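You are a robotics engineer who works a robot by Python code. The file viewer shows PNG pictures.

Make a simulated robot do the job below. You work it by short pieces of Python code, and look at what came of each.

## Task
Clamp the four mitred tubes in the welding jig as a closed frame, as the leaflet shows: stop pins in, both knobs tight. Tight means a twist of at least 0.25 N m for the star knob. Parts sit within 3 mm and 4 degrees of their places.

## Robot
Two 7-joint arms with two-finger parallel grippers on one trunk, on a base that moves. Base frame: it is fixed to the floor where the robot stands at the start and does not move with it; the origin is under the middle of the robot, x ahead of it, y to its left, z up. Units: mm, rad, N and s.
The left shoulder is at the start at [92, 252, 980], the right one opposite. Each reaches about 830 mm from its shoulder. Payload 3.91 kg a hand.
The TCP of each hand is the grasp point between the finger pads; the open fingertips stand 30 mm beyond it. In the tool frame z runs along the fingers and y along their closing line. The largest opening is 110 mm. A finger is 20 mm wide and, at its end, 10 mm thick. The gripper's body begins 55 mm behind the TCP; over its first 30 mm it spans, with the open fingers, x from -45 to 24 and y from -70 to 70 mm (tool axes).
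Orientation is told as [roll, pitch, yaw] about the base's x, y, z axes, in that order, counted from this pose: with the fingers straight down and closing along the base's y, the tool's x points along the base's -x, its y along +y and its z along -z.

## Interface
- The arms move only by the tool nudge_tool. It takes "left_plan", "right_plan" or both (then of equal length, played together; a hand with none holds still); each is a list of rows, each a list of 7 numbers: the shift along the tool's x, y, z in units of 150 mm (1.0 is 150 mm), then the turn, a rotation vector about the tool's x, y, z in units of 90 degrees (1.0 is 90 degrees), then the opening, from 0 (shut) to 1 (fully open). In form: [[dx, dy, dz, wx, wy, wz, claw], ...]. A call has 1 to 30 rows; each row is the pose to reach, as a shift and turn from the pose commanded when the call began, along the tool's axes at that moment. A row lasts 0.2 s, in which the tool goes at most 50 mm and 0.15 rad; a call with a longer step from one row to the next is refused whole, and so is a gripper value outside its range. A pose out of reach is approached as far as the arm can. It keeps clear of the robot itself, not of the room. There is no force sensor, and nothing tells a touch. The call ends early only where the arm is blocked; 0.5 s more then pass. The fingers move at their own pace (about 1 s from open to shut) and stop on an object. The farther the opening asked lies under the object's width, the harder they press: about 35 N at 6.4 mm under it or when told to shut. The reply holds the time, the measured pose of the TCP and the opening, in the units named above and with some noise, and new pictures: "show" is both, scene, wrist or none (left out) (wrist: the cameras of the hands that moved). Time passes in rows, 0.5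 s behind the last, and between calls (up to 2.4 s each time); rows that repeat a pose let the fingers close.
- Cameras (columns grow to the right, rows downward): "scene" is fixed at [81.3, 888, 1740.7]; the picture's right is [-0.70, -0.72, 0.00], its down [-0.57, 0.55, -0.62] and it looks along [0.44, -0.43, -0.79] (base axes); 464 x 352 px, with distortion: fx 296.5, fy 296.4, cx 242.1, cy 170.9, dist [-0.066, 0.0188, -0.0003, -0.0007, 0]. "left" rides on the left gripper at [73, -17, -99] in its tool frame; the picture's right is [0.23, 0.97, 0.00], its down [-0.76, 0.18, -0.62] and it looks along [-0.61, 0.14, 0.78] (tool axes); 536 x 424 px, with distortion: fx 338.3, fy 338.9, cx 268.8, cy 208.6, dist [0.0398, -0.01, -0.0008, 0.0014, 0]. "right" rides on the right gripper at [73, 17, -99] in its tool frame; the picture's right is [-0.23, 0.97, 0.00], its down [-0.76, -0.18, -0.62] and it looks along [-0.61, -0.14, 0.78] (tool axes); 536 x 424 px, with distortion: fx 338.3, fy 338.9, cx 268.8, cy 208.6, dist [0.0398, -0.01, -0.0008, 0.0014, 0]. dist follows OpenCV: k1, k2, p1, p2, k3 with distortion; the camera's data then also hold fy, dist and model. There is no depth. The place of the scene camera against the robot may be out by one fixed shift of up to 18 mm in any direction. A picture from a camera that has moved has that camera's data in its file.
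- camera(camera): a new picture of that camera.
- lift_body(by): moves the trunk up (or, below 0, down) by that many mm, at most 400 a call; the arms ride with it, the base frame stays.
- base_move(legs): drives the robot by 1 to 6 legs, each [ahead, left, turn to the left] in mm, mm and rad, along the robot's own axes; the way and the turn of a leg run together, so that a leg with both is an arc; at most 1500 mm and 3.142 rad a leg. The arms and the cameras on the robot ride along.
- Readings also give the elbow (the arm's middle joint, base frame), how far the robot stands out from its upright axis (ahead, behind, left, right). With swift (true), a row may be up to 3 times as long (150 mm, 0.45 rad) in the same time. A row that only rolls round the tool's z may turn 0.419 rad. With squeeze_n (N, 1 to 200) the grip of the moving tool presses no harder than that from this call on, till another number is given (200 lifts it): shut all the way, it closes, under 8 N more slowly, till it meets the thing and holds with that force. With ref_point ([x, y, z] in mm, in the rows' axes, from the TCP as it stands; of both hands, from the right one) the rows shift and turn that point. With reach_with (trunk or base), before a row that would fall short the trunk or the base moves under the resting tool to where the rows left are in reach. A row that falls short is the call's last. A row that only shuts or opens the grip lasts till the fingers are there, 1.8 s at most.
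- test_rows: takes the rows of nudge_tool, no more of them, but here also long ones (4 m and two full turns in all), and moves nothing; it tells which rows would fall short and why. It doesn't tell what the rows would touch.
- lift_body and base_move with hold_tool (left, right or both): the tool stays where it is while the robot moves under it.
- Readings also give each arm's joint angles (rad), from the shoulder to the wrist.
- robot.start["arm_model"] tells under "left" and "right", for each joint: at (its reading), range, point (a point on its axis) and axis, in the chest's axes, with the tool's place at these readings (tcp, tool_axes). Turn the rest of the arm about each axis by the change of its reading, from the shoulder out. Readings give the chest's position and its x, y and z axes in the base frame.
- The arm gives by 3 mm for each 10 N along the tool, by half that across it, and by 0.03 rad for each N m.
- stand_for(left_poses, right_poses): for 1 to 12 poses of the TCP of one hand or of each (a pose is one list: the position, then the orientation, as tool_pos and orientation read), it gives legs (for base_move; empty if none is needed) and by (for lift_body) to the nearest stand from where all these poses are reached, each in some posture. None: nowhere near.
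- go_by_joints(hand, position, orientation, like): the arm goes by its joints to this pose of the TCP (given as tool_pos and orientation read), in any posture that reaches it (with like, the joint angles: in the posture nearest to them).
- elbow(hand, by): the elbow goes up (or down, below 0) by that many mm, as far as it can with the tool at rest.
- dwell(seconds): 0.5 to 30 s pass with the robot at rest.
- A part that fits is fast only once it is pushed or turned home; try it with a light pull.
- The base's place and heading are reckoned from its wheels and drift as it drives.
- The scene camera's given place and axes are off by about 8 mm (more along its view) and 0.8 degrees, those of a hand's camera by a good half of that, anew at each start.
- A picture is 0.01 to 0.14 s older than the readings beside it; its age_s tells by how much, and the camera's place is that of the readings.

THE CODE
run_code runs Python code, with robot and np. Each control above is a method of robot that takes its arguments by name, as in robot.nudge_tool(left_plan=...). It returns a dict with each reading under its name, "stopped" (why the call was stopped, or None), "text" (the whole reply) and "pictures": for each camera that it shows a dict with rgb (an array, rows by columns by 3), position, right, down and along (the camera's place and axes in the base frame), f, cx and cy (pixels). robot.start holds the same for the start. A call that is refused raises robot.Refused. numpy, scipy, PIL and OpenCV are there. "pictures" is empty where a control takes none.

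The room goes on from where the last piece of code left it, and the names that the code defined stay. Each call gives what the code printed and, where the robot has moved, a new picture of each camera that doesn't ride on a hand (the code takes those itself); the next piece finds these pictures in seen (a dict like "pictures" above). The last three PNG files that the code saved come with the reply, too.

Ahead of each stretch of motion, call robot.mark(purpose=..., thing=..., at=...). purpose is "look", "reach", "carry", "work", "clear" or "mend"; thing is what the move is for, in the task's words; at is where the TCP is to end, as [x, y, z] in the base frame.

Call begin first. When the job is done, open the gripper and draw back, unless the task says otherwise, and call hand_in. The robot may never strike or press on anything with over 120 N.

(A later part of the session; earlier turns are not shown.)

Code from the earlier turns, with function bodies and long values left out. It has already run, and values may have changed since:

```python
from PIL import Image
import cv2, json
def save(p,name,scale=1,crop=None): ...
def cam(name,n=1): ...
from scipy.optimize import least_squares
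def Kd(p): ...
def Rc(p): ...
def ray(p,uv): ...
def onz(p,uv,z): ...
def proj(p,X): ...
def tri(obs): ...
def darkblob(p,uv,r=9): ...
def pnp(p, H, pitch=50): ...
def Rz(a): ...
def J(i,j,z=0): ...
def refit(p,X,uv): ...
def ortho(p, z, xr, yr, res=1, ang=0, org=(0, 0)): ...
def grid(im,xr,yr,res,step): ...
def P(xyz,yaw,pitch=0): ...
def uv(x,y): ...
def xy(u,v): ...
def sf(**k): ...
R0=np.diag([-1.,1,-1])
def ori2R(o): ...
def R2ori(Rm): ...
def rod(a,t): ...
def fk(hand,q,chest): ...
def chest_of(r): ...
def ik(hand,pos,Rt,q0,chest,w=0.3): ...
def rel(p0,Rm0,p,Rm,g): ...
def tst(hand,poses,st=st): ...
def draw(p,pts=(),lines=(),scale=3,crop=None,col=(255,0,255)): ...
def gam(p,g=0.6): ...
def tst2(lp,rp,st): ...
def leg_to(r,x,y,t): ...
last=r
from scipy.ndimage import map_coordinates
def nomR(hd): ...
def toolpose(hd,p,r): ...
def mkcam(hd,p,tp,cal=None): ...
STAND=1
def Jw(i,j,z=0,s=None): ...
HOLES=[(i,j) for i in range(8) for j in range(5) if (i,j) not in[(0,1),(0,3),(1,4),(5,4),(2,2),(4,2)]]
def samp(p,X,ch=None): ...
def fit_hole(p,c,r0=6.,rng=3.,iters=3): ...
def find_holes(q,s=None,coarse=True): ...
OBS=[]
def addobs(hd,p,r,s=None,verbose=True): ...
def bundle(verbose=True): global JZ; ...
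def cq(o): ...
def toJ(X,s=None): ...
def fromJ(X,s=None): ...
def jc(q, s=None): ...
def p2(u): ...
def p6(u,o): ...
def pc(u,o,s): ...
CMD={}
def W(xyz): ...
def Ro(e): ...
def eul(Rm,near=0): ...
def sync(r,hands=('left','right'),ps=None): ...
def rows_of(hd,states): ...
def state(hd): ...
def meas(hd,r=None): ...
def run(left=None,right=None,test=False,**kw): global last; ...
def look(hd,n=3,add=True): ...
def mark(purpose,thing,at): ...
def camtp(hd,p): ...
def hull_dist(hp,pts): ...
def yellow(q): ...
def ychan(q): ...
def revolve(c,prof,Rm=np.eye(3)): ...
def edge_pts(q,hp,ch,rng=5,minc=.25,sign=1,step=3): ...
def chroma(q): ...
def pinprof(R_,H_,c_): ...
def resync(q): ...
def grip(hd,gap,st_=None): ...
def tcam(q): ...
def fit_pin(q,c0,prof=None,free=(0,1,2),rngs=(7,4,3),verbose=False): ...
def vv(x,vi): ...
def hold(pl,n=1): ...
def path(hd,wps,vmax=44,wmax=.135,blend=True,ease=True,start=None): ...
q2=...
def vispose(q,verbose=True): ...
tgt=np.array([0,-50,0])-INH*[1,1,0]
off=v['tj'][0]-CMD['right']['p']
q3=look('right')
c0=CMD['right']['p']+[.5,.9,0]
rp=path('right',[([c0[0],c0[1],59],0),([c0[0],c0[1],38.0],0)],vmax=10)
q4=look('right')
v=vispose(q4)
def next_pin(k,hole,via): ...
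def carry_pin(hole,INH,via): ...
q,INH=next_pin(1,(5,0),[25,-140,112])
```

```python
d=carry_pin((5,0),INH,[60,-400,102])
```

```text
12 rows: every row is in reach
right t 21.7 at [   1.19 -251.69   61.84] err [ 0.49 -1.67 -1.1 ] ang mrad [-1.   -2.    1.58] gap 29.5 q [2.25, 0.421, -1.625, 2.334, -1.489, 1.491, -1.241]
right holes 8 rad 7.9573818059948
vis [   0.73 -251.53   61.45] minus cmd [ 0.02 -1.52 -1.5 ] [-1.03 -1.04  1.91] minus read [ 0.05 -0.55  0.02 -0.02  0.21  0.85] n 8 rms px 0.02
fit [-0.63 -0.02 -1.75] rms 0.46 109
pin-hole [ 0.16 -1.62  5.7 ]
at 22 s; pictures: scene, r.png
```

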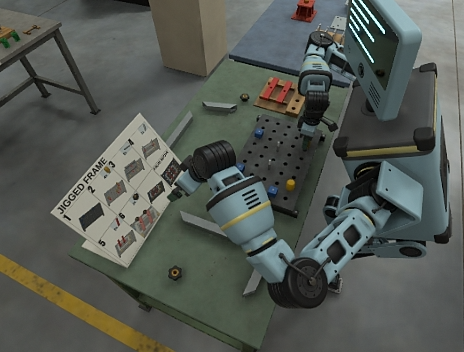

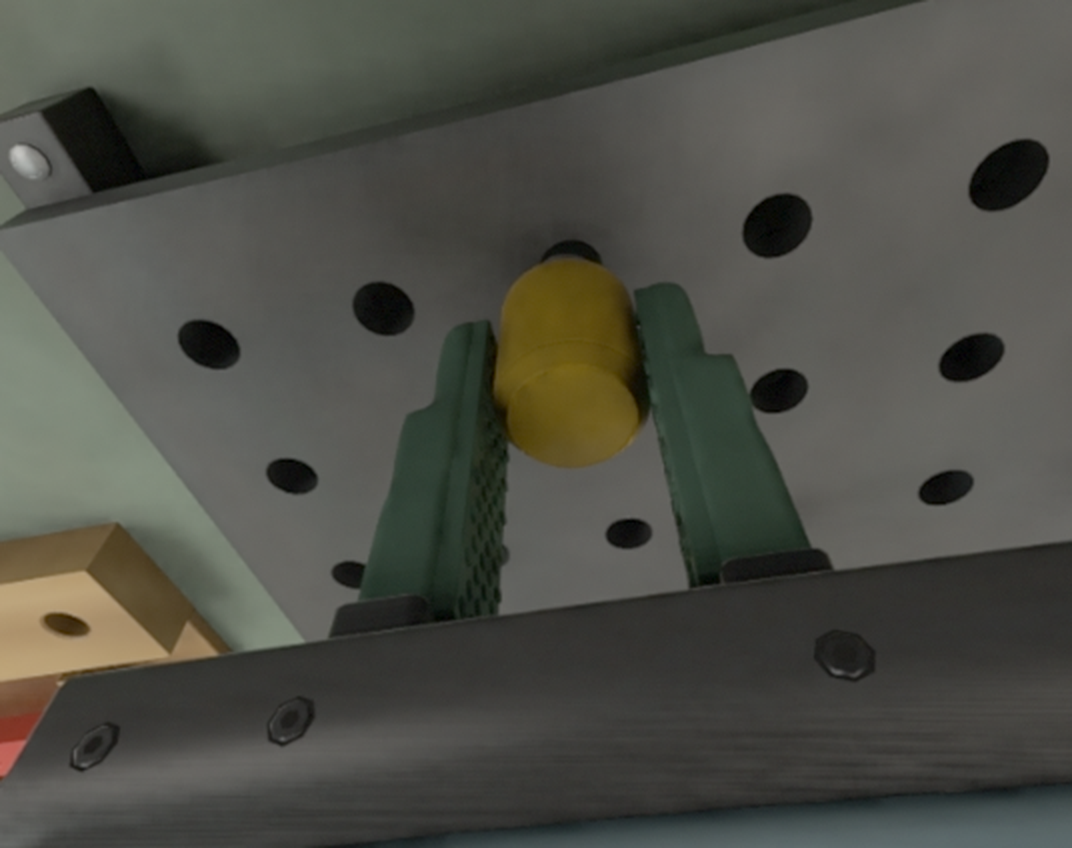

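```python
def push_pin(hole,INH,d):
    c0=CMD['right']['p']-[d[0]*.85,d[1]*.85,0];zf=36.2-INH[2]
    mark('work','stop pin',[c0[0],c0[1],zf])
    rp=path('right',[([c0[0],c0[1],zf+21],0),([c0[0],c0[1],zf-2],0)],vmax=9)
    run(right=rp)
    q=look('right');v=vispose(q);c,e=fit_pin(v,[hole[1]*50,-hole[0]*50,v['tj'][0][2]+INH[2]],verbose=True)
    save(gam(q,.6),'r.png',2)
    return abs(c[2]-36.2)<1.5 and abs(v['tj'][0][2]-zf)<1.5
ok=push_pin((5,0),INH,d);print(ok)
if ok: q,INH=next_pin(2,(6,1),[30,-330,105])
```

```text
right t 23.2 at [  -0.07 -248.54   37.84] err [-0.64  0.1   1.9 ] ang mrad [-1.   -3.    1.58] gap 29.5 q [2.201, 0.412, -1.684, 2.328, -1.573, 1.463, -1.234]
right holes 5 rad 7.976377634449473
vis [   0.39 -249.67   38.75] minus cmd [-0.18 -1.03  2.81] [-1.02 -2.46  2.32] minus read [ 0.13 -0.7   0.13 -0.07  0.72  1.46] n 5 rms px 0.02
fit [  -0.08 -249.64   36.72] rms 0.39 97
True
18 rows: every row is in reach
right t 27.5 at [ 121.45 -609.09   26.54] err [1.45 0.91 1.04] ang mrad [-1.   -2.    1.58] gap 29.1 q [2.07, 1.374, -1.588, 1.984, -1.607, 1.515, -2.534]
right holes 0 rad None
fit [-0.87 -0.06 -3.26] rms 0.65 125
fit [-0.89 -0.05 -3.22] rms 0.65 125
at 28 s; pictures: scene, r.png, r1.png
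```

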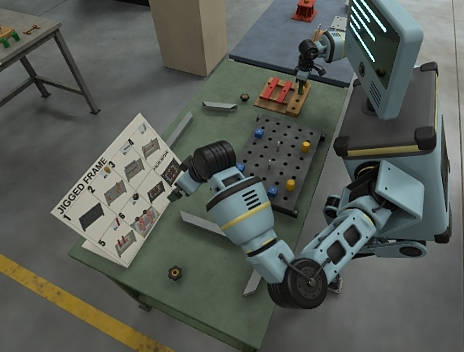

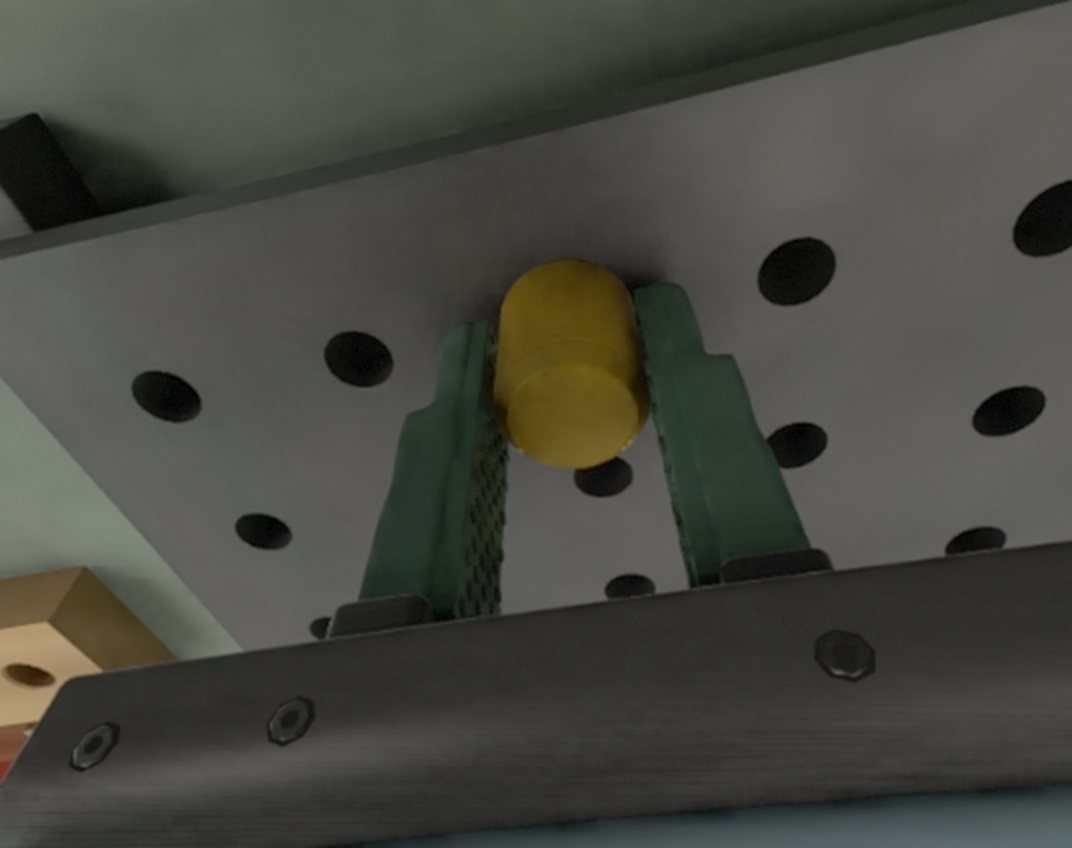

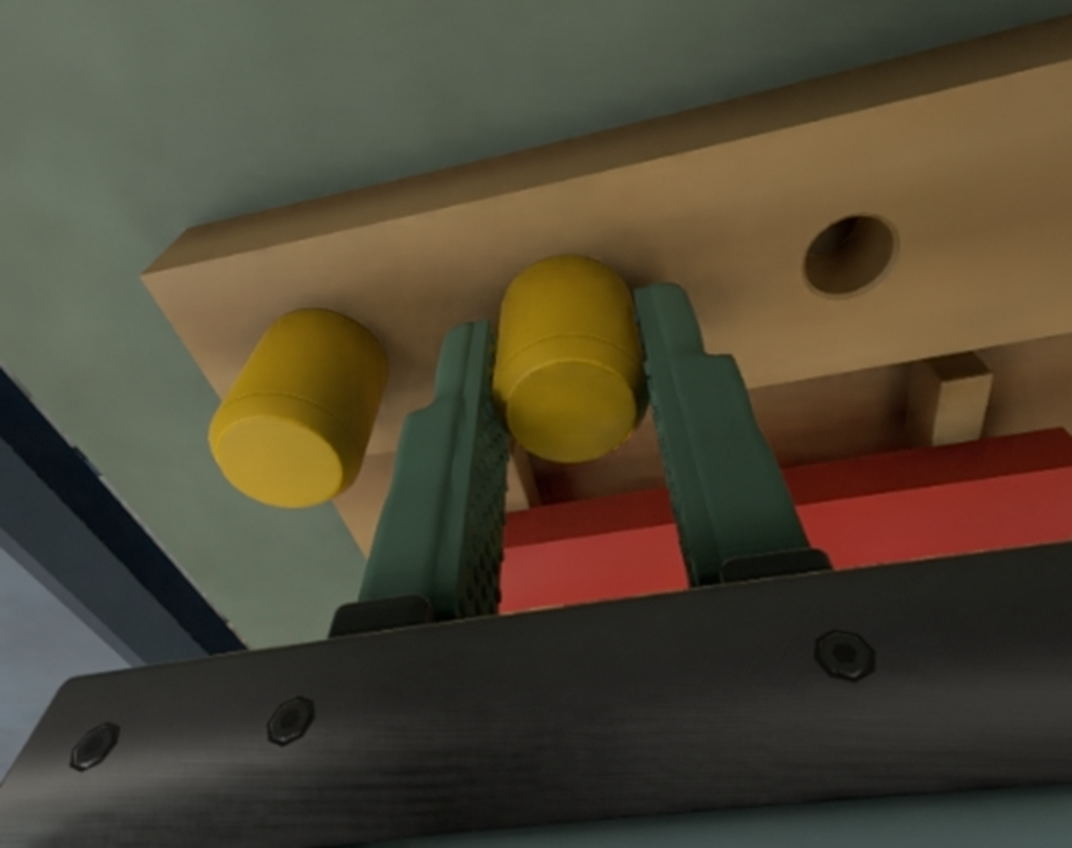

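```python
d=carry_pin((6,1),INH,[85,-455,98])
if d is not None and np.abs(d[:2]).max()<3.5:
    ok=push_pin((6,1),INH,d);print(ok)
    if ok: q,INH=next_pin(3,(6,3),[70,-380,100])
```

```text
12 rows: every row is in reach
right t 30.3 at [  51.73 -299.13   66.24] err [0.85 0.81 1.8 ] ang mrad [-1.   -2.    1.58] gap 29.1 q [2.225, 0.607, -1.613, 2.267, -1.496, 1.531, -1.492]
right holes 6 rad 7.970993479573559
vis [  51.73 -299.23   64.93] minus cmd [0.86 0.72 0.49] [-1.17 -1.98  2.2 ] minus read [ 0.66 -0.15  0.29 -0.14  0.25  0.21] n 6 rms px 0.04
fit [-0.87 -0.08 -3.24] rms 0.46 117
pin-hole [0.97 0.63 7.69]
right t 31.7 at [  49.4  -299.23   40.94] err [-0.65  1.25  3.5 ] ang mrad [-1.   -5.    1.58] gap 29.1 q [2.18, 0.607, -1.665, 2.274, -1.574, 1.496, -1.482]
right holes 3 rad 8.008117972859566
vis [  50.46 -300.11   40.2 ] minus cmd [0.41 0.37 2.76] [-2.29 -5.15  2.09] minus read [ 1.   -0.69  0.4  -0.64 -0.06  0.61] n 3 rms px 0.05
fit [  49.9  -300.15   36.65] rms 0.48 104
True
18 rows: every row is in reach
right t 36.0 at [ 118.61 -669.74   24.64] err [-1.39  0.26 -0.86] ang mrad [-0.   -4.    3.58] gap 29.4 q [2.047, 1.449, -1.567, 1.868, -1.597, 1.506, -2.728]
right holes 0 rad None
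fit [ 0.04 -0.03 -2.54] rms 0.6 125
fit [-0.56  0.08 -1.56] rms 0.7 133
at 36 s; pictures: scene, r.png, r1.png
```

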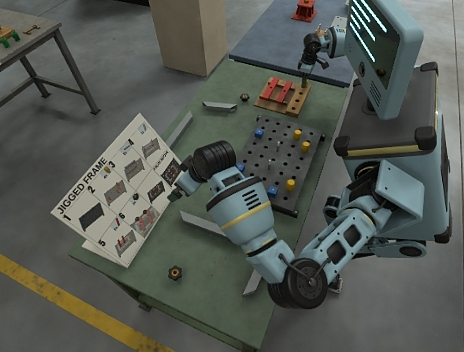

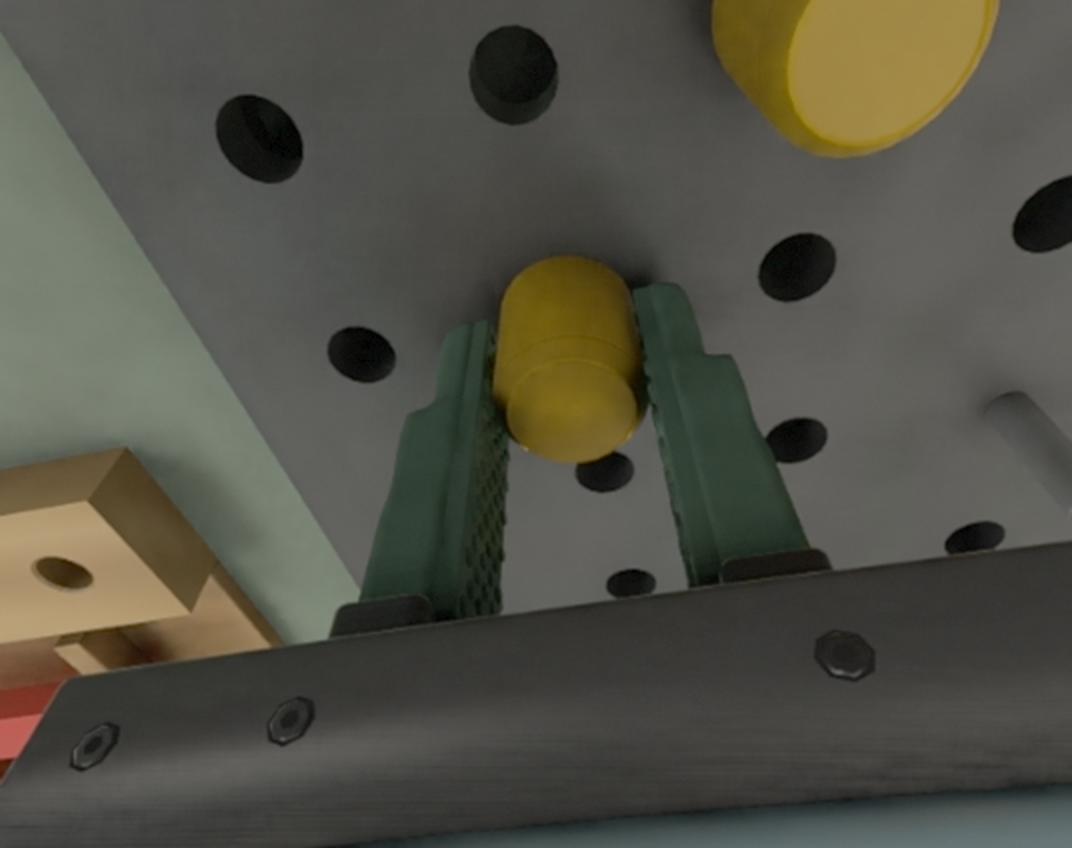

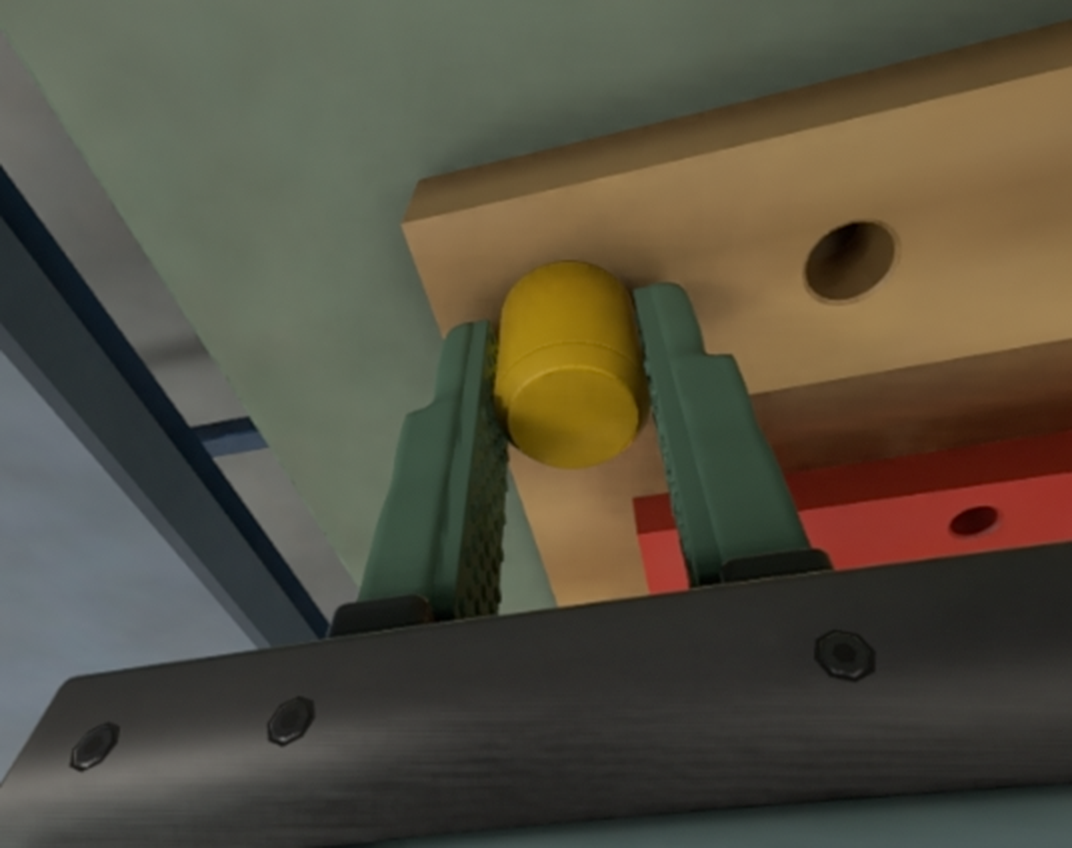

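```python
d=carry_pin((6,3),INH,[135,-480,98])
if d is not None and np.abs(d[:2]).max()<3.5:
    ok=push_pin((6,3),INH,d);print(ok)
bundle(4)
```

```text
13 rows: every row is in reach
right t 39.1 at [ 148.46 -301.5    64.34] err [-1.8  -1.48  1.1 ] ang mrad [ 2.   -3.   -0.42] gap 29.4 q [2.194, 0.567, -1.614, 1.929, -1.513, 1.545, -1.787]
right holes 5 rad 7.995086711525664
vis [ 148.18 -301.94   63.96] minus cmd [-2.08 -1.91  0.71] [ 0.8  -1.86  2.32] minus read [ 0.07 -0.99  0.1  -0.97  0.69  1.8 ] n 5 rms px 0.02
fit [-0.13 -0.11 -2.05] rms 0.45 131
pin-hole [-1.84 -2.    7.91]
right t 40.3 at [ 150.27 -298.79   38.24] err [-1.56 -0.47  2.  ] ang mrad [-5.    0.    1.58] gap 29.4 q [2.15, 0.553, -1.641, 1.916, -1.564, 1.517, -1.785]
right holes 5 rad 7.989029255159255
vis [ 150.01 -299.37   38.95] minus cmd [-1.82 -1.05  2.7 ] [-3.54 -0.04  2.24] minus read [ 0.04 -0.68  0.64  0.72 -0.27  0.34] n 5 rms px 0.05
fit [ 150.01 -299.6    36.6 ] rms 0.57 120
True
right 1 6 0.05 0.1 [ 0.19  0.48  0.07  0.2   0.06 -0.48]
right 1 3 0.05 0.08 [ 0.71  0.12  0.2   0.02 -0.14 -0.  ]
right 1 5 0.04 0.07 [-0.03 -0.54 -0.12 -0.62  0.01  0.75]
right 1 5 0.06 0.1 [-0.17 -0.2   0.43  0.42  0.03 -0.48]
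cal [-2.36 -1.32  1.46 -0.75 -1.23  1.82] [ 4.3  -5.14  4.09  4.83  3.38 -0.14] 
sd [0.35 0.35 0.82 1.46 1.55 1.67 0.32 0.26 0.8  0.67 0.86 1.26 0.81] 
JZ 837.1774309248694 [29.4   9.16] {0: (array([382.25, 409.89]), np.float64(23.12)), 1: (array([383.1, 409.8]), np.float64(23.11))}
at 40 s; pictures: scene, r.png
```

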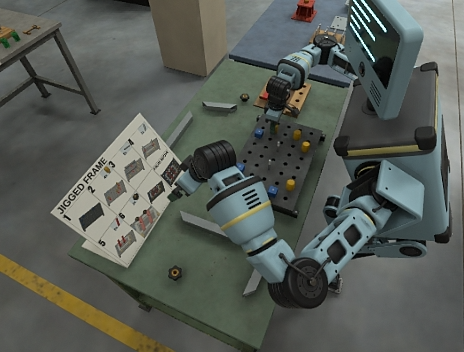

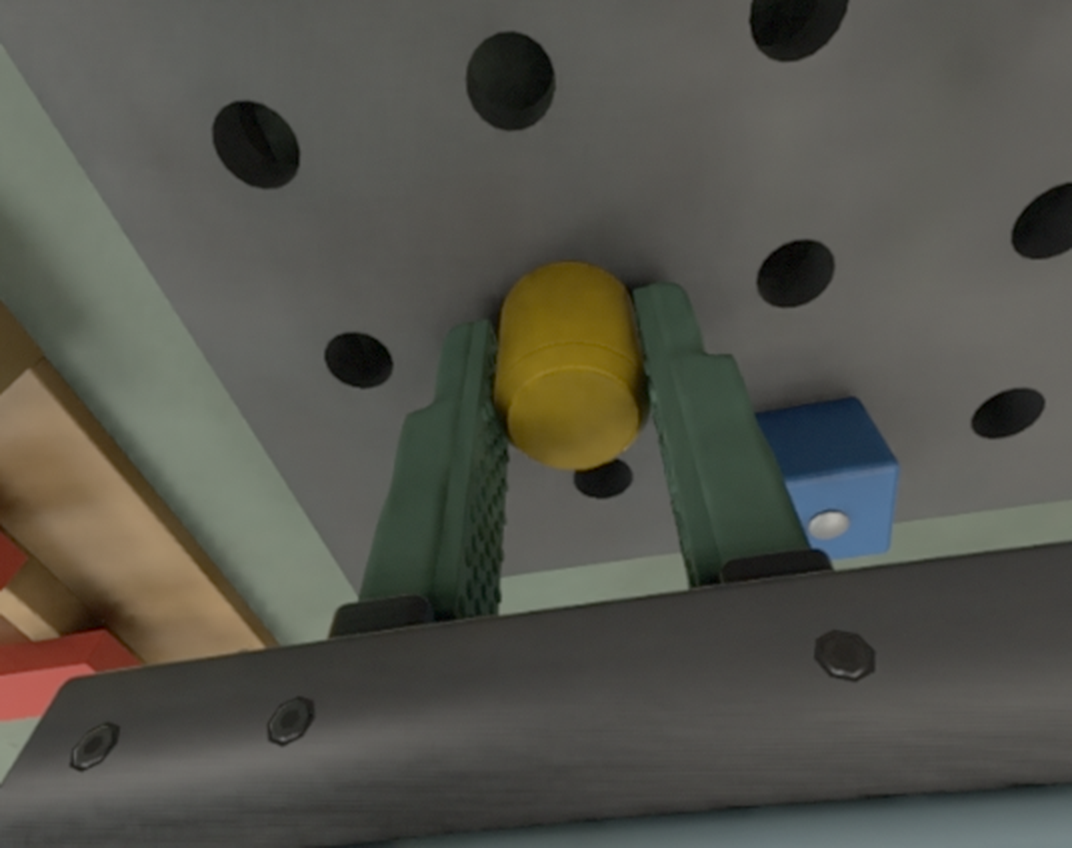

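```python
HOLES=[k for k in HOLES if k not in[(1,0),(5,0),(6,1),(6,3)]]
def prism(poly,z0,z1,pose):
    # poly: ccw 2D outline; pose: (cx,cy,yaw)
    n=len(poly);P2=np.array(poly,float)
    V=np.r_[np.c_[P2,np.full(n,z1)],np.c_[P2,np.full(n,z0)]]@Rz(pose[2]).T+[pose[0],pose[1],0]
    F=[list(range(n)),list(range(2*n-1,n-1,-1))]+[[i,n+i,n+(i+1)%n,(i+1)%n] for i in range(n)]
    return V,F
def tube(pose,Lg,Wd,z0,z1):
    # local x points to the long (outer) side, y along the tube
    return prism([(Wd/2,-Lg/2),(Wd/2,Lg/2),(-Wd/2,Lg/2-Wd),(-Wd/2,-Lg/2+Wd)],z0,z1,pose)
def vis_edges(q,V,F,mincos=0.08):
    E=set()
    for f in F:
        nrm=np.cross(V[f[1]]-V[f[0]],V[f[2]]-V[f[1]]);nrm/=np.linalg.norm(nrm);d=q['position']-V[f].mean(0)
        if nrm@d/np.linalg.norm(d)>mincos:
            for i in range(len(f)):E.add(tuple(sorted((f[i],f[(i+1)%len(f)]))))
    return sorted(E)
def selfmask(q):
    hd=q.get('hand');m=np.zeros(q['rgb'].shape[:2],np.uint8)
    if hd is None: return m
    body=[(0,226),(536,305),(536,424),(0,424)] if hd=='left' else [(0,350),(30,333),(536,266),(536,424),(0,424)]
    cv2.fillPoly(m,[np.array(body,np.int32)],1)
    t=mkcam(hd,q,(np.zeros(3),np.eye(3)));g=q.get('gap',110)/2
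    for s in(-1,1):
        for y1,z1,xw in((11,31,11),(19.5,9,12)):
            X=[[x,s*y,z] for x in(-xw,xw) for y in(g-.5,g+y1) for z in(z1,-45)]
            cv2.fillConvexPoly(m,cv2.convexHull(np.round(proj(t,X)).astype(np.int32)),1)
    return cv2.dilate(m,np.ones((3,3),np.uint8))
def line_pts(q,a,b,rng,mask=None,thr=5,ch=None,margin=3):
    ua,ub=proj(q,[a,b]);n=int(np.clip(np.linalg.norm(ub-ua)/2.5,0,60))
    if n<3:return np.zeros((0,3)),np.zeros((0,2)),np.zeros((0,2))
    m=min(.3,margin/np.linalg.norm(ub-ua));ts=np.linspace(m,1-m,n);X=a+(b-a)*ts[:,None];U=proj(q,X);T=proj(q,X+(b-a)*1e-3)-U
    N=np.c_[T[:,1],-T[:,0]];N/=np.linalg.norm(N,axis=1)[:,None];ds=np.arange(-rng-1,rng+1.01,.25);out=[]
    Y=(X-q['position'])@Rc(q)
    for t,u,nn,y in zip(ts,U,N,Y):
        if y[2]<20 or np.linalg.norm(y[:2])/y[2]>1.1: continue
        uu=u+ds[:,None]*nn
        if uu.min()<1 or uu[:,0].max()>q['rgb'].shape[1]-2 or uu[:,1].max()>q['rgb'].shape[0]-2:continue
        if mask is not None and mask[np.round(uu[:,1]).astype(int),np.round(uu[:,0]).astype(int)].any():continue
        v=np.array([map_coordinates(c,[uu[:,1],uu[:,0]],order=1) for c in (ch if ch is not None else q['f32'].transpose(2,0,1))]).T
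        g=np.linalg.norm(v[4:]-v[:-4],axis=1);k=g.argmax()
        if g[k]<thr or k<2 or k>len(g)-3:continue
        lo,hi=max(k-5,0),min(k+6,len(g));w=np.clip(g[lo:hi]-.5*g[k],0,None)
        out.append((t,u+nn*(w@ds[2:-2][lo:hi])/w.sum(),nn))
    if not out:return np.zeros((0,3)),np.zeros((0,2)),np.zeros((0,2))
    return np.array([o[0] for o in out]),np.array([o[1] for o in out]),np.array([o[2] for o in out])
def fit_poly(views,model,x0,prior,rngs=(5,3,2),top_only=False,masks=None,thr=5,skip=None):
    x=np.array(x0,float);x0=x.copy();prior=np.array(prior,float)
    masks=[selfmask(q) for q in views] if masks is None else masks
    for rng in rngs:
        V,F=model(x);D=[]
        for vi,(q,m) in enumerate(zip(views,masks)):
            for e in vis_edges(q,V,F):
                if top_only and max(e)>=len(V)//2: continue
                if skip and skip(vi,e): continue
                t,u,n=line_pts(q,V[e[0]],V[e[1]],rng,m,thr)
                if len(t)>1:D.append((q,e,t,u,n))
        def f(x):
            V,F=model(x)
            return np.r_[np.concatenate([((proj(q,V[e[0]]+(V[e[1]]-V[e[0]])*t[:,None])-u)*n).sum(1) for q,e,t,u,n in D])/.3,(x-x0)/prior]
        s=least_squares(f,x,loss='cauchy',f_scale=1.,x_scale=np.minimum(prior,1));x=s.x
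    r=s.fun[:-len(x)]*.3
    print('fit',np.round(x,3).tolist(),'med|r|',np.median(np.abs(r)).round(2),'n',len(r),'edges',[(e,len(t)) for q,e,t,u,n in D])
    return x
def wire(q,VF): V,F=VF;return [[V[a],V[b]] for a,b in vis_edges(q,V,F)]
cL0,cR0,cL2,cR2=[jc(cq(o),o['stand']) for o in OBS[:4]]
mt=lambda x:tube(x[:3],*x[3:7])
xB=fit_poly([cL2],mt,[195.9,200,np.radians(-88.4),269,30,-42,-12],[5,5,.05,5,3,3,.01])
xA=fit_poly([cR2],mt,[541,-150,np.radians(0.6),269,30,-42,-12],[5,5,.05,.01,3,3,.01])
xsA=fit_poly([cR2],mt,[448,-372,np.radians(-75.5),165,30,-42,-12],[5,5,.05,5,3,3,.01])
Image.fromarray(draw(gam(cL2,.8),lines=wire(cL2,mt(xB)),scale=5,crop=(300,40,460,270))).save('l.png')
Image.fromarray(draw(gam(cR2,.8),lines=wire(cR2,mt(xA))+wire(cR2,mt(xsA)),scale=5,crop=(220,190,500,310))).save('r.png')
```

```text
fit [195.788, 199.142, -1.545, 268.893, 29.577, -40.054, -12.0] med|r| 0.08 n 177 edges [((0, 1), 60), ((0, 3), 14), ((0, 4), 4), ((1, 2), 10), ((1, 5), 3), ((2, 3), 39), ((4, 5), 47)]
fit [539.02, -152.555, 0.024, 269.0, 30.366, -41.351, -12.0] med|r| 0.08 n 166 edges [((0, 1), 54), ((0, 3), 7), ((0, 4), 4), ((2, 3), 48), ((3, 7), 3), ((4, 7), 6), ((6, 7), 44)]
fit [448.202, -372.051, -1.314, 168.859, 29.855, -41.597, -12.0] med|r| 0.1 n 94 edges [((0, 1), 28), ((0, 3), 10), ((0, 4), 4), ((1, 2), 6), ((2, 3), 19), ((2, 6), 2), ((4, 7), 9), ((6, 7), 16)]
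at 40 s; pictures: l.png, r.png
```

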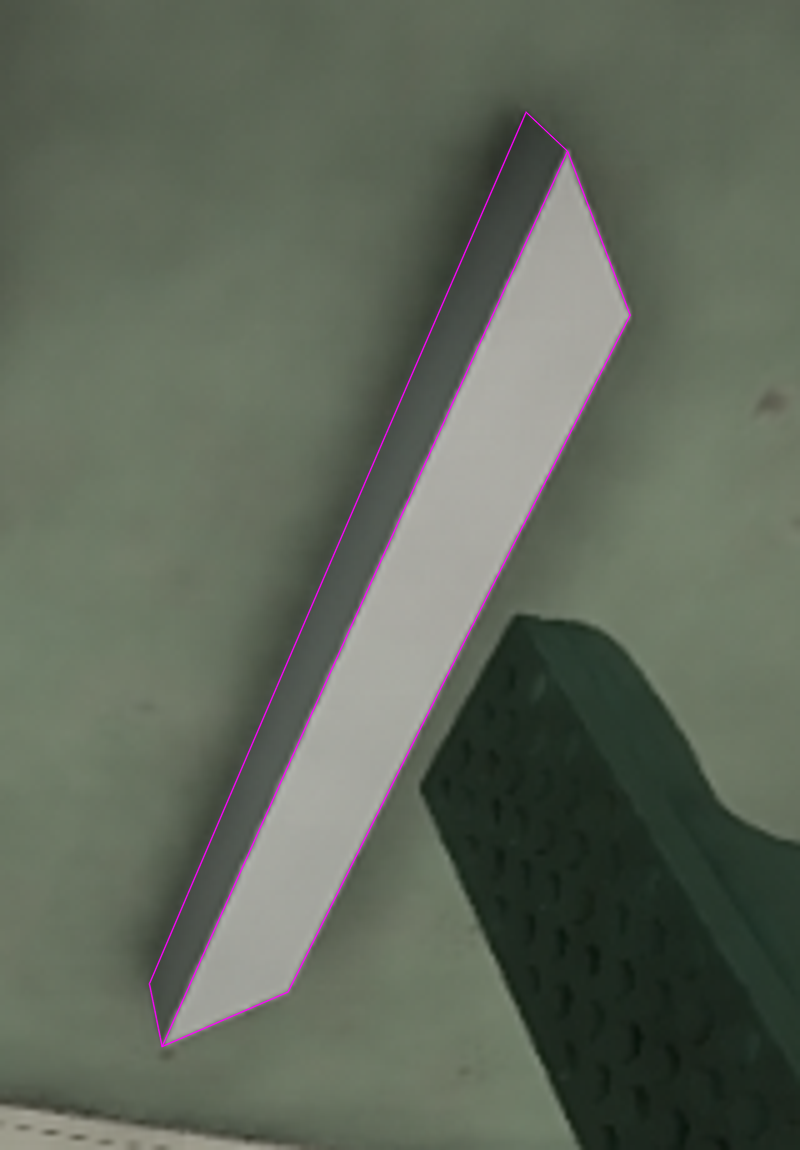

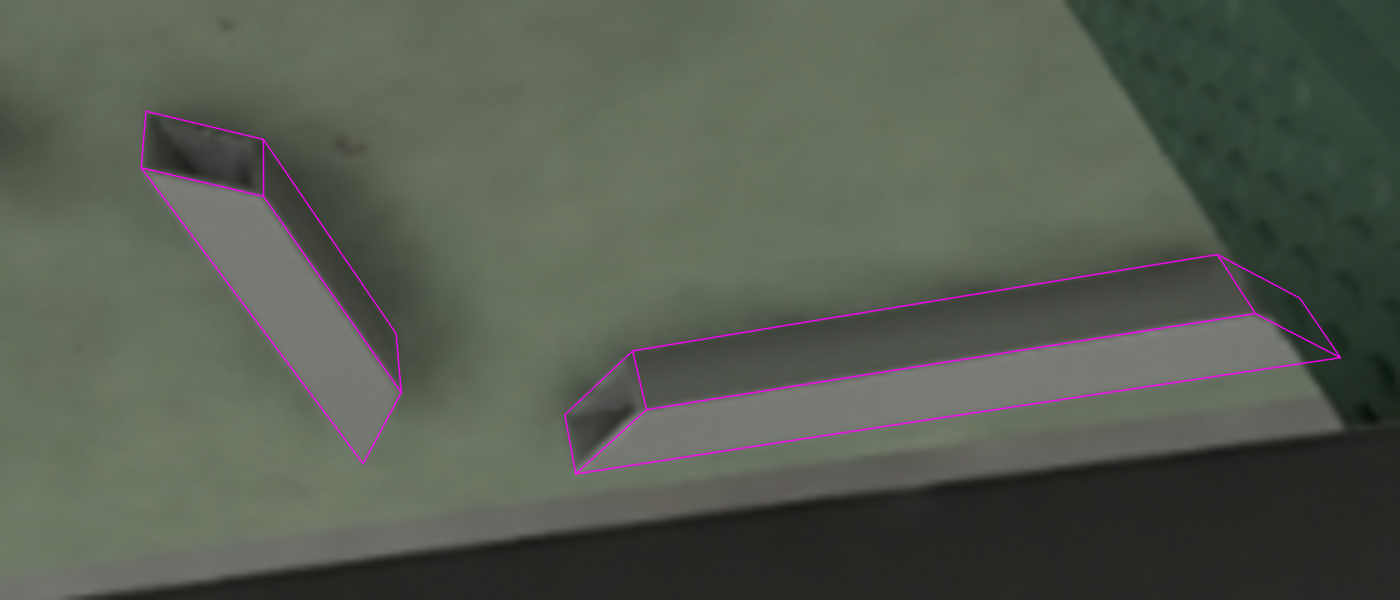

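```python
_look=look
def look(hd,n=3,add=True):
    q=_look(hd,n,add);q['gap']=last[hd+'_finger_gap'];return q
c0=CMD['right']['p'].copy()
rp=grip('right',44);rp+=path('right',[([c0[0],c0[1],80],0),([125,-335,125],.25),([60,-410,140],.8)],start=rp[-1],vmax=30)
yawB=xB[2]+np.pi*1.5
lp=[state('left')]+path('left',[([200,200,200],[0,0,1.5],80),([195.8,199.1,105],yawB,56)])
if run(lp,rp,test=True):
    mark('reach','long tube',[195.8,199.1,105]);run(lp,rp)
    qL=look('left',4);qR=look('right',4)
    Image.fromarray(draw(gam(qL,.8),lines=wire(qL,mt(xB)),scale=2)).save('l.png')
    Image.fromarray(draw(gam(qR,.8),lines=wire(qR,tube([30,-150,np.pi],269,30,0,30)),scale=2)).save('r.png')
```

```text
30 rows: every row is in reach
left t 47.0 at [195.39 197.79 107.92] err [-0.41 -1.31  2.92] ang mrad [ 1.   -2.    4.56] gap 56.1 q [2.351, 1.126, -1.695, 1.737, -1.456, 1.639, 0.641]
right t 47.0 at [  61.17 -409.34  140.52] err [1.17 0.66 0.52] ang mrad [-3.   -2.    2.74] gap 44.3 q [2.309, 0.972, -1.449, 2.297, -1.306, 1.705, -2.599]
left holes 2 rad 7.989814773138213
right holes 10 rad 7.905083337975803
at 47 s; pictures: scene, l.png, r.png
```

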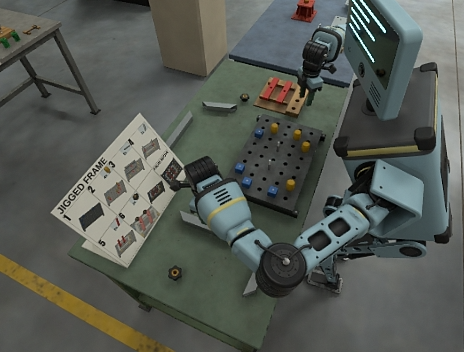

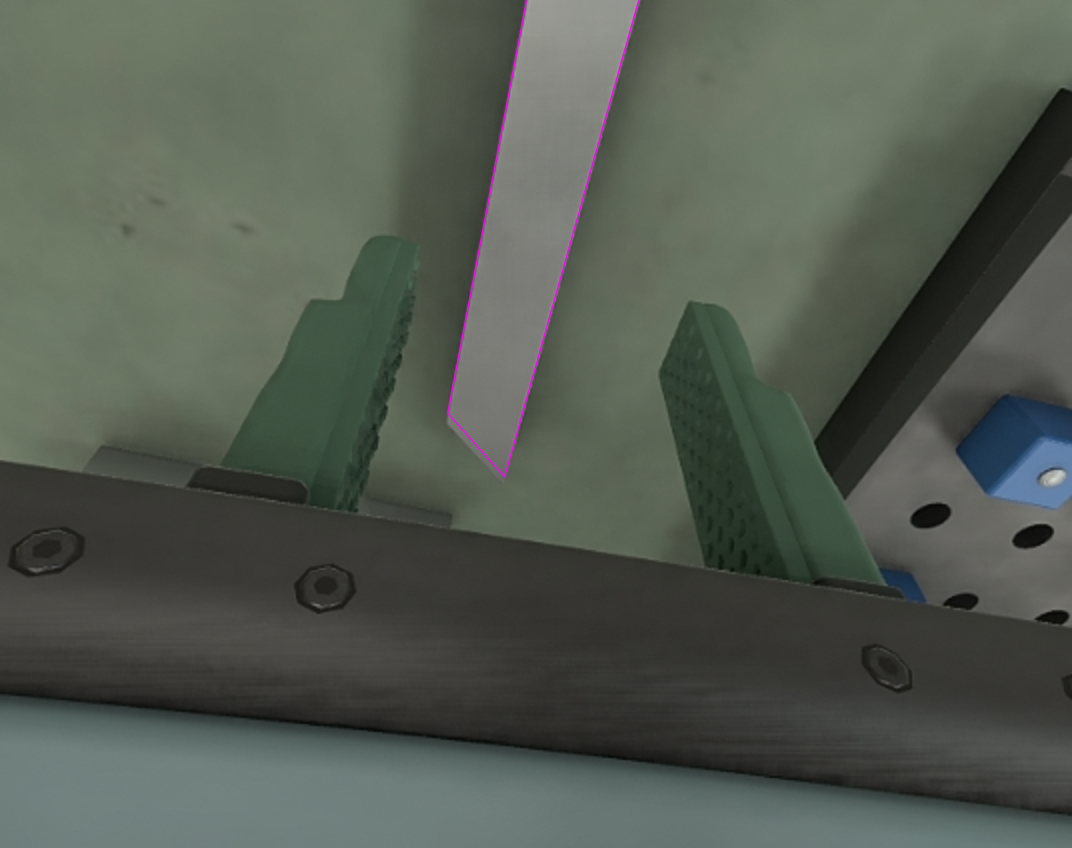

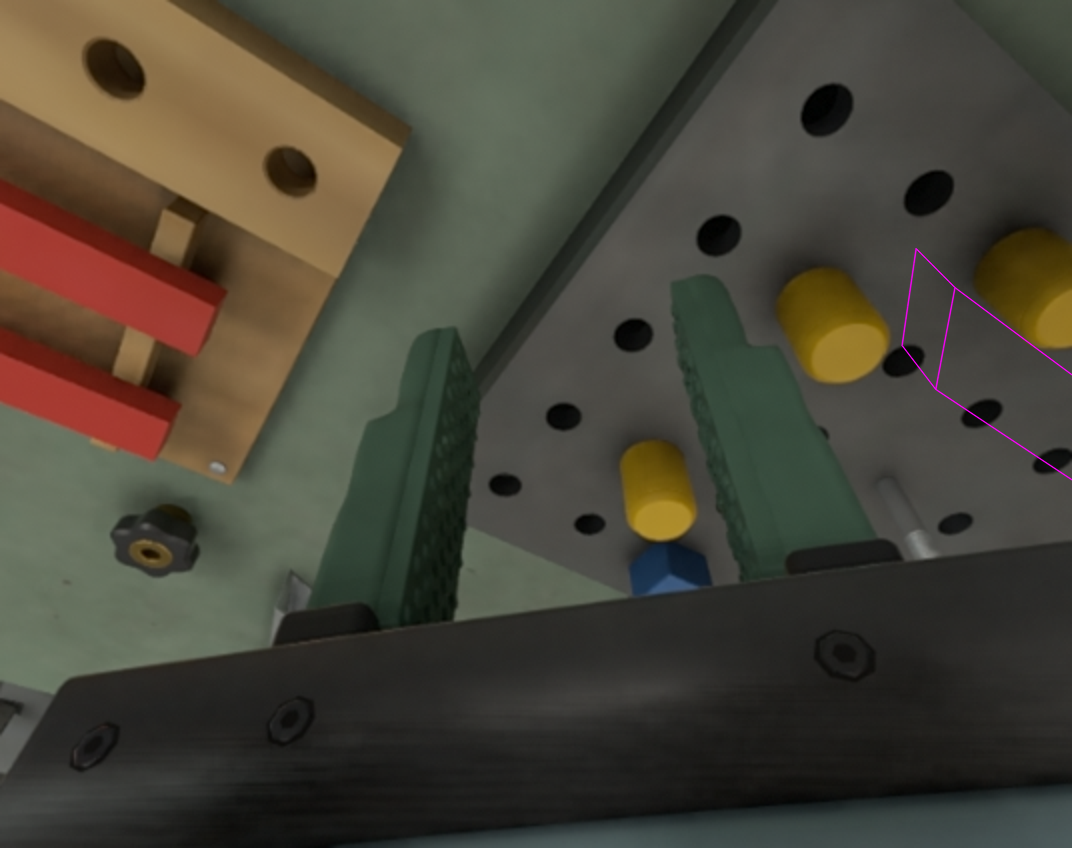

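```python
def addobs(hd,p,r,s=None,verbose=True):
    s=STAND if s is None else s
    tp=toolpose(hd,p,r);q=mkcam(hd,p,tp);H=find_holes(q,s)
    if verbose: print(hd,'holes',list(H))
    if len(H)>=2: OBS.append(dict(hand=hd,p=p,tp=tp,H=H,stand=s))
    return q
addobs('left',qL['raw'],last);bundle(3)
def recam(o,gap=110): c=jc(cq(o),o['stand']);c['gap']=gap;return c
cL0,cR0,cL2,cR2=[recam(o) for o in OBS[:4]]
cL3=recam(OBS[-1],56)
xB=fit_poly([cL2,cL3],mt,xB,[5,5,.05,5,3,3,4],rngs=(6,3,2))
print(tri([(cL2,pc((1016,481),(200,0),4)),(cL3,p2((243,228)))]),tri([(cL2,pc((1187,570),(200,0),4)),(cL3,p2((127,230)))]))
print(toJ(cq(OBS[-1])['tp'][0]),CMD['left'])
Image.fromarray(draw(gam(cL3,.8),lines=wire(cL3,mt(xB)),scale=8,crop=(200,150,300,260))).save('l.png')
```

```text
left holes [(0, 2), (1, 2)]
right 1 5 0.05 0.09 [-0.28 -0.    0.46  0.43  0.04 -0.48]
right 1 10 0.07 0.14 [ 0.78 -1.12 -0.42 -0.3  -0.01  0.04]
left 1 2 0.05 0.09 [ 0.67 -0.03 -0.12  0.11 -0.36  0.77]
cal [-2.13 -1.4   0.97 -0.82 -0.3   0.26] [ 4.77 -5.19  3.65  4.71  3.4  -1.01] 
sd [0.36 0.35 0.82 1.3  1.49 1.42 0.3  0.25 0.79 0.63 0.8  1.1  0.8 ] 
JZ 837.6495212344649 [29.42  9.22] {0: (array([381.42, 409.95]), np.float64(23.2)), 1: (array([382.37, 409.63]), np.float64(23.15))}
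fit [194.615, 198.355, -1.544, 267.792, 29.504, -38.24, -10.422] med|r| 0.11 n 281 edges [((0, 1), 60), ((0, 3), 14), ((0, 4), 4), ((1, 2), 11), ((1, 5), 3), ((2, 3), 40), ((4, 5), 49), ((0, 1), 41), ((0, 3), 16), ((2, 3), 43)]
(array([121.26, 303.88, -78.38]), [array([6.1, 0.3]), array([ 8.6, -2.3])]) (array([126.03, 339.1 , -39.01]), [array([0.2, 0. ]), array([ 0.3, -0.1])])
[196.22 197.98 105.83] {'p': array([195.8, 199.1, 105. ]), 'e': array([0.  , 0.  , 3.17]), 'g': np.float64(0.509090909090909)}
at 47 s; pictures: l.png
```

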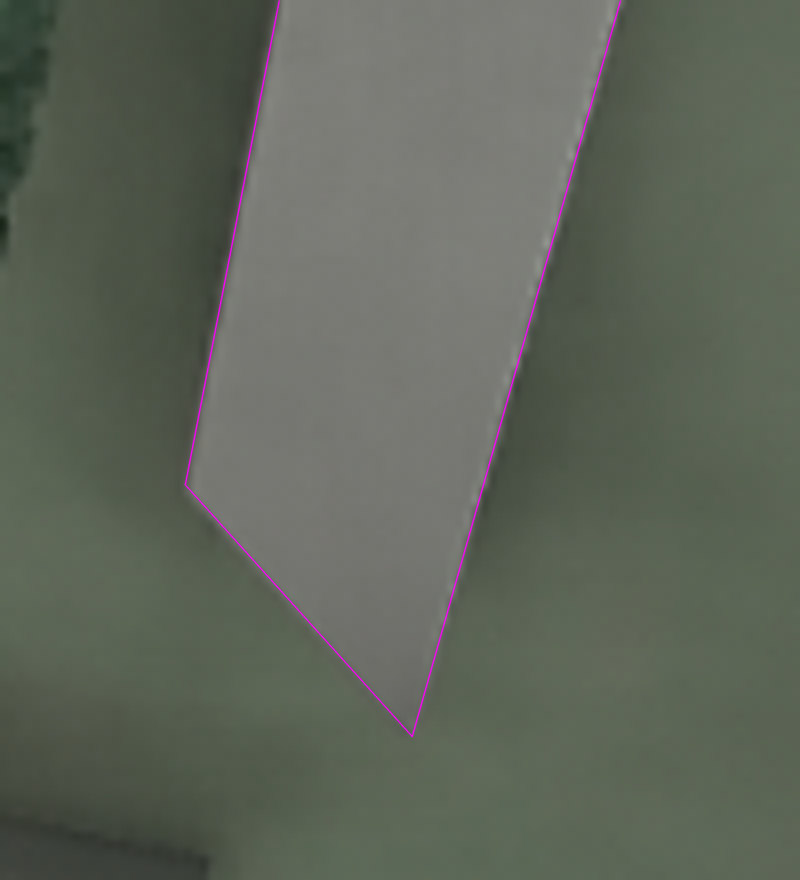

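```python
mark('reach','long tube',[xB[0],xB[1],-5])
yawB=xB[2]+np.pi*1.5
lp=path('left',[([xB[0]-.3,xB[1]+.8,40],yawB-.004,50),([xB[0]-.3,xB[1]+.8,-5.5],yawB-.004,46)],vmax=35)
lp=hold(lp)+grip('left',20,lp[-1])
run(lp)
qL=look('left',4);print(qL['tj'][0],eul(qL['tp'][1],3.14))
def tcam(q):
    c=mkcam(q['hand'],q['raw'],(np.zeros(3),R0));c['gap']=q.get('gap',110);return c
t=tcam(qL)
xh=fit_poly([t],mt,[0,0,np.pi/2,268,29.5,-35,-5],[.01,2,.02,.01,.01,.01,3],top_only=True)
Image.fromarray(draw(gam(t,.8),lines=wire(t,mt(xh)),scale=2)).save('l.png')
```

```text
left t 53.5 at [193.58 188.86  21.05] err [ -0.73 -10.3   26.55] ang mrad [35.   8.   0.1] gap 25.3 q [2.206, 1.133, -1.763, 1.752, -1.529, 1.424, 0.641]
left holes []
[193.74 189.64  20.6 ] [0.04 0.01 3.17]
fit [-0.0, 1.84, 1.591, 268.0, 29.5, -35.0, -4.912] med|r| 0.19 n 10 edges [((2, 3), 10)]
at 54 s; pictures: scene, l.png
```

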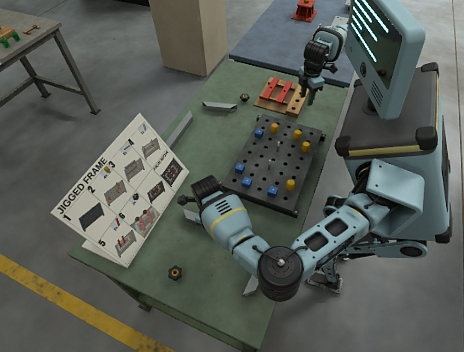

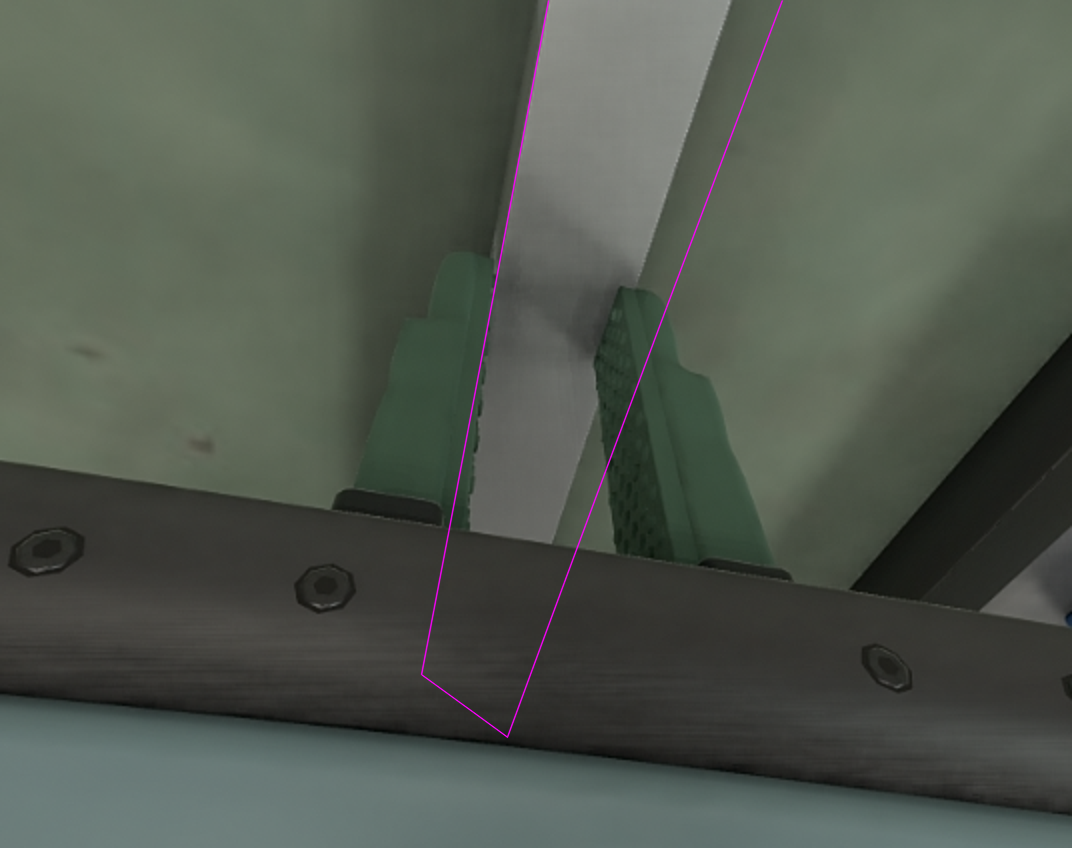

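```python
print(last['text'])
print(np.array(lp))
qq=dict(qL)
x2=fit_poly([qq],mt,[194.6,190,xB[2],268,29.5,-40,-10],[.01,10,.05,.01,.01,.01,.01],rngs=(14,6,3),top_only=True)
Image.fromarray(draw(gam(qq,.7),lines=wire(qq,mt(x2)),scale=4,crop=(150,20,420,290))).save('l.png')
S2=cam('scene',6);save(gam(S2,.8),'s.png',7,(150,150,320,310))
```

```text
clock: 53.5
left_tool_pos: [486.1, 659.4, 858.7]
left_orientation: [0.035, 0.008, -2.715]
left_finger_gap: 25.3
left_joint angles: [2.206, 1.133, -1.763, 1.752, -1.529, 1.424, 0.641]
left_elbow: [179.0, 704.1, 1084.8]
right_tool_pos: [597.7, 53.3, 979.3]
right_orientation: [-0.003, -0.004, 1.205]
right_finger_gap: 44.3
right_joint angles: [2.311, 0.972, -1.447, 2.297, -1.304, 1.707, -2.599]
right_elbow: [626.1, -246.9, 1117.9]
left joints allow a turn about the tool's z of: [3.665, -2.269]
trunk travel left (down, up): [-338.0, 176.0]
robot x, y, heading: [165.2, 112.9, 0.402]
stands out: [607.0, 311.0, 608.0, 580.0]
chest position: [217.4, 130.8, 1084.7]
chest axes: [[0.7864, 0.3339, -0.5197], [-0.3894, 0.9211, 0.0026], [0.4796, 0.2003, 0.8543]]
[[195.33 199.12  91.69   0.     0.     3.17   0.5 ]
 [194.59 199.15  65.07   0.     0.     3.16   0.48]
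 [194.32 199.16  31.78   0.     0.     3.16   0.45]
 [194.32 199.16  10.15   0.     0.     3.16   0.43]
 [194.32 199.16  -1.51   0.     0.     3.16   0.42]
 [194.32 199.16  -5.5    0.     0.     3.16   0.42]
 [194.32 199.16  -5.5    0.     0.     3.16   0.42]
 [194.32 199.16  -5.5    0.     0.     3.16   0.18]]
fit [194.6, 185.847, -1.527, 268.0, 29.495, -40.0, -10.001] med|r| 0.25 n 31 edges [((0, 1), 18), ((2, 3), 13)]
at 54 s; pictures: l.png, s.png
```

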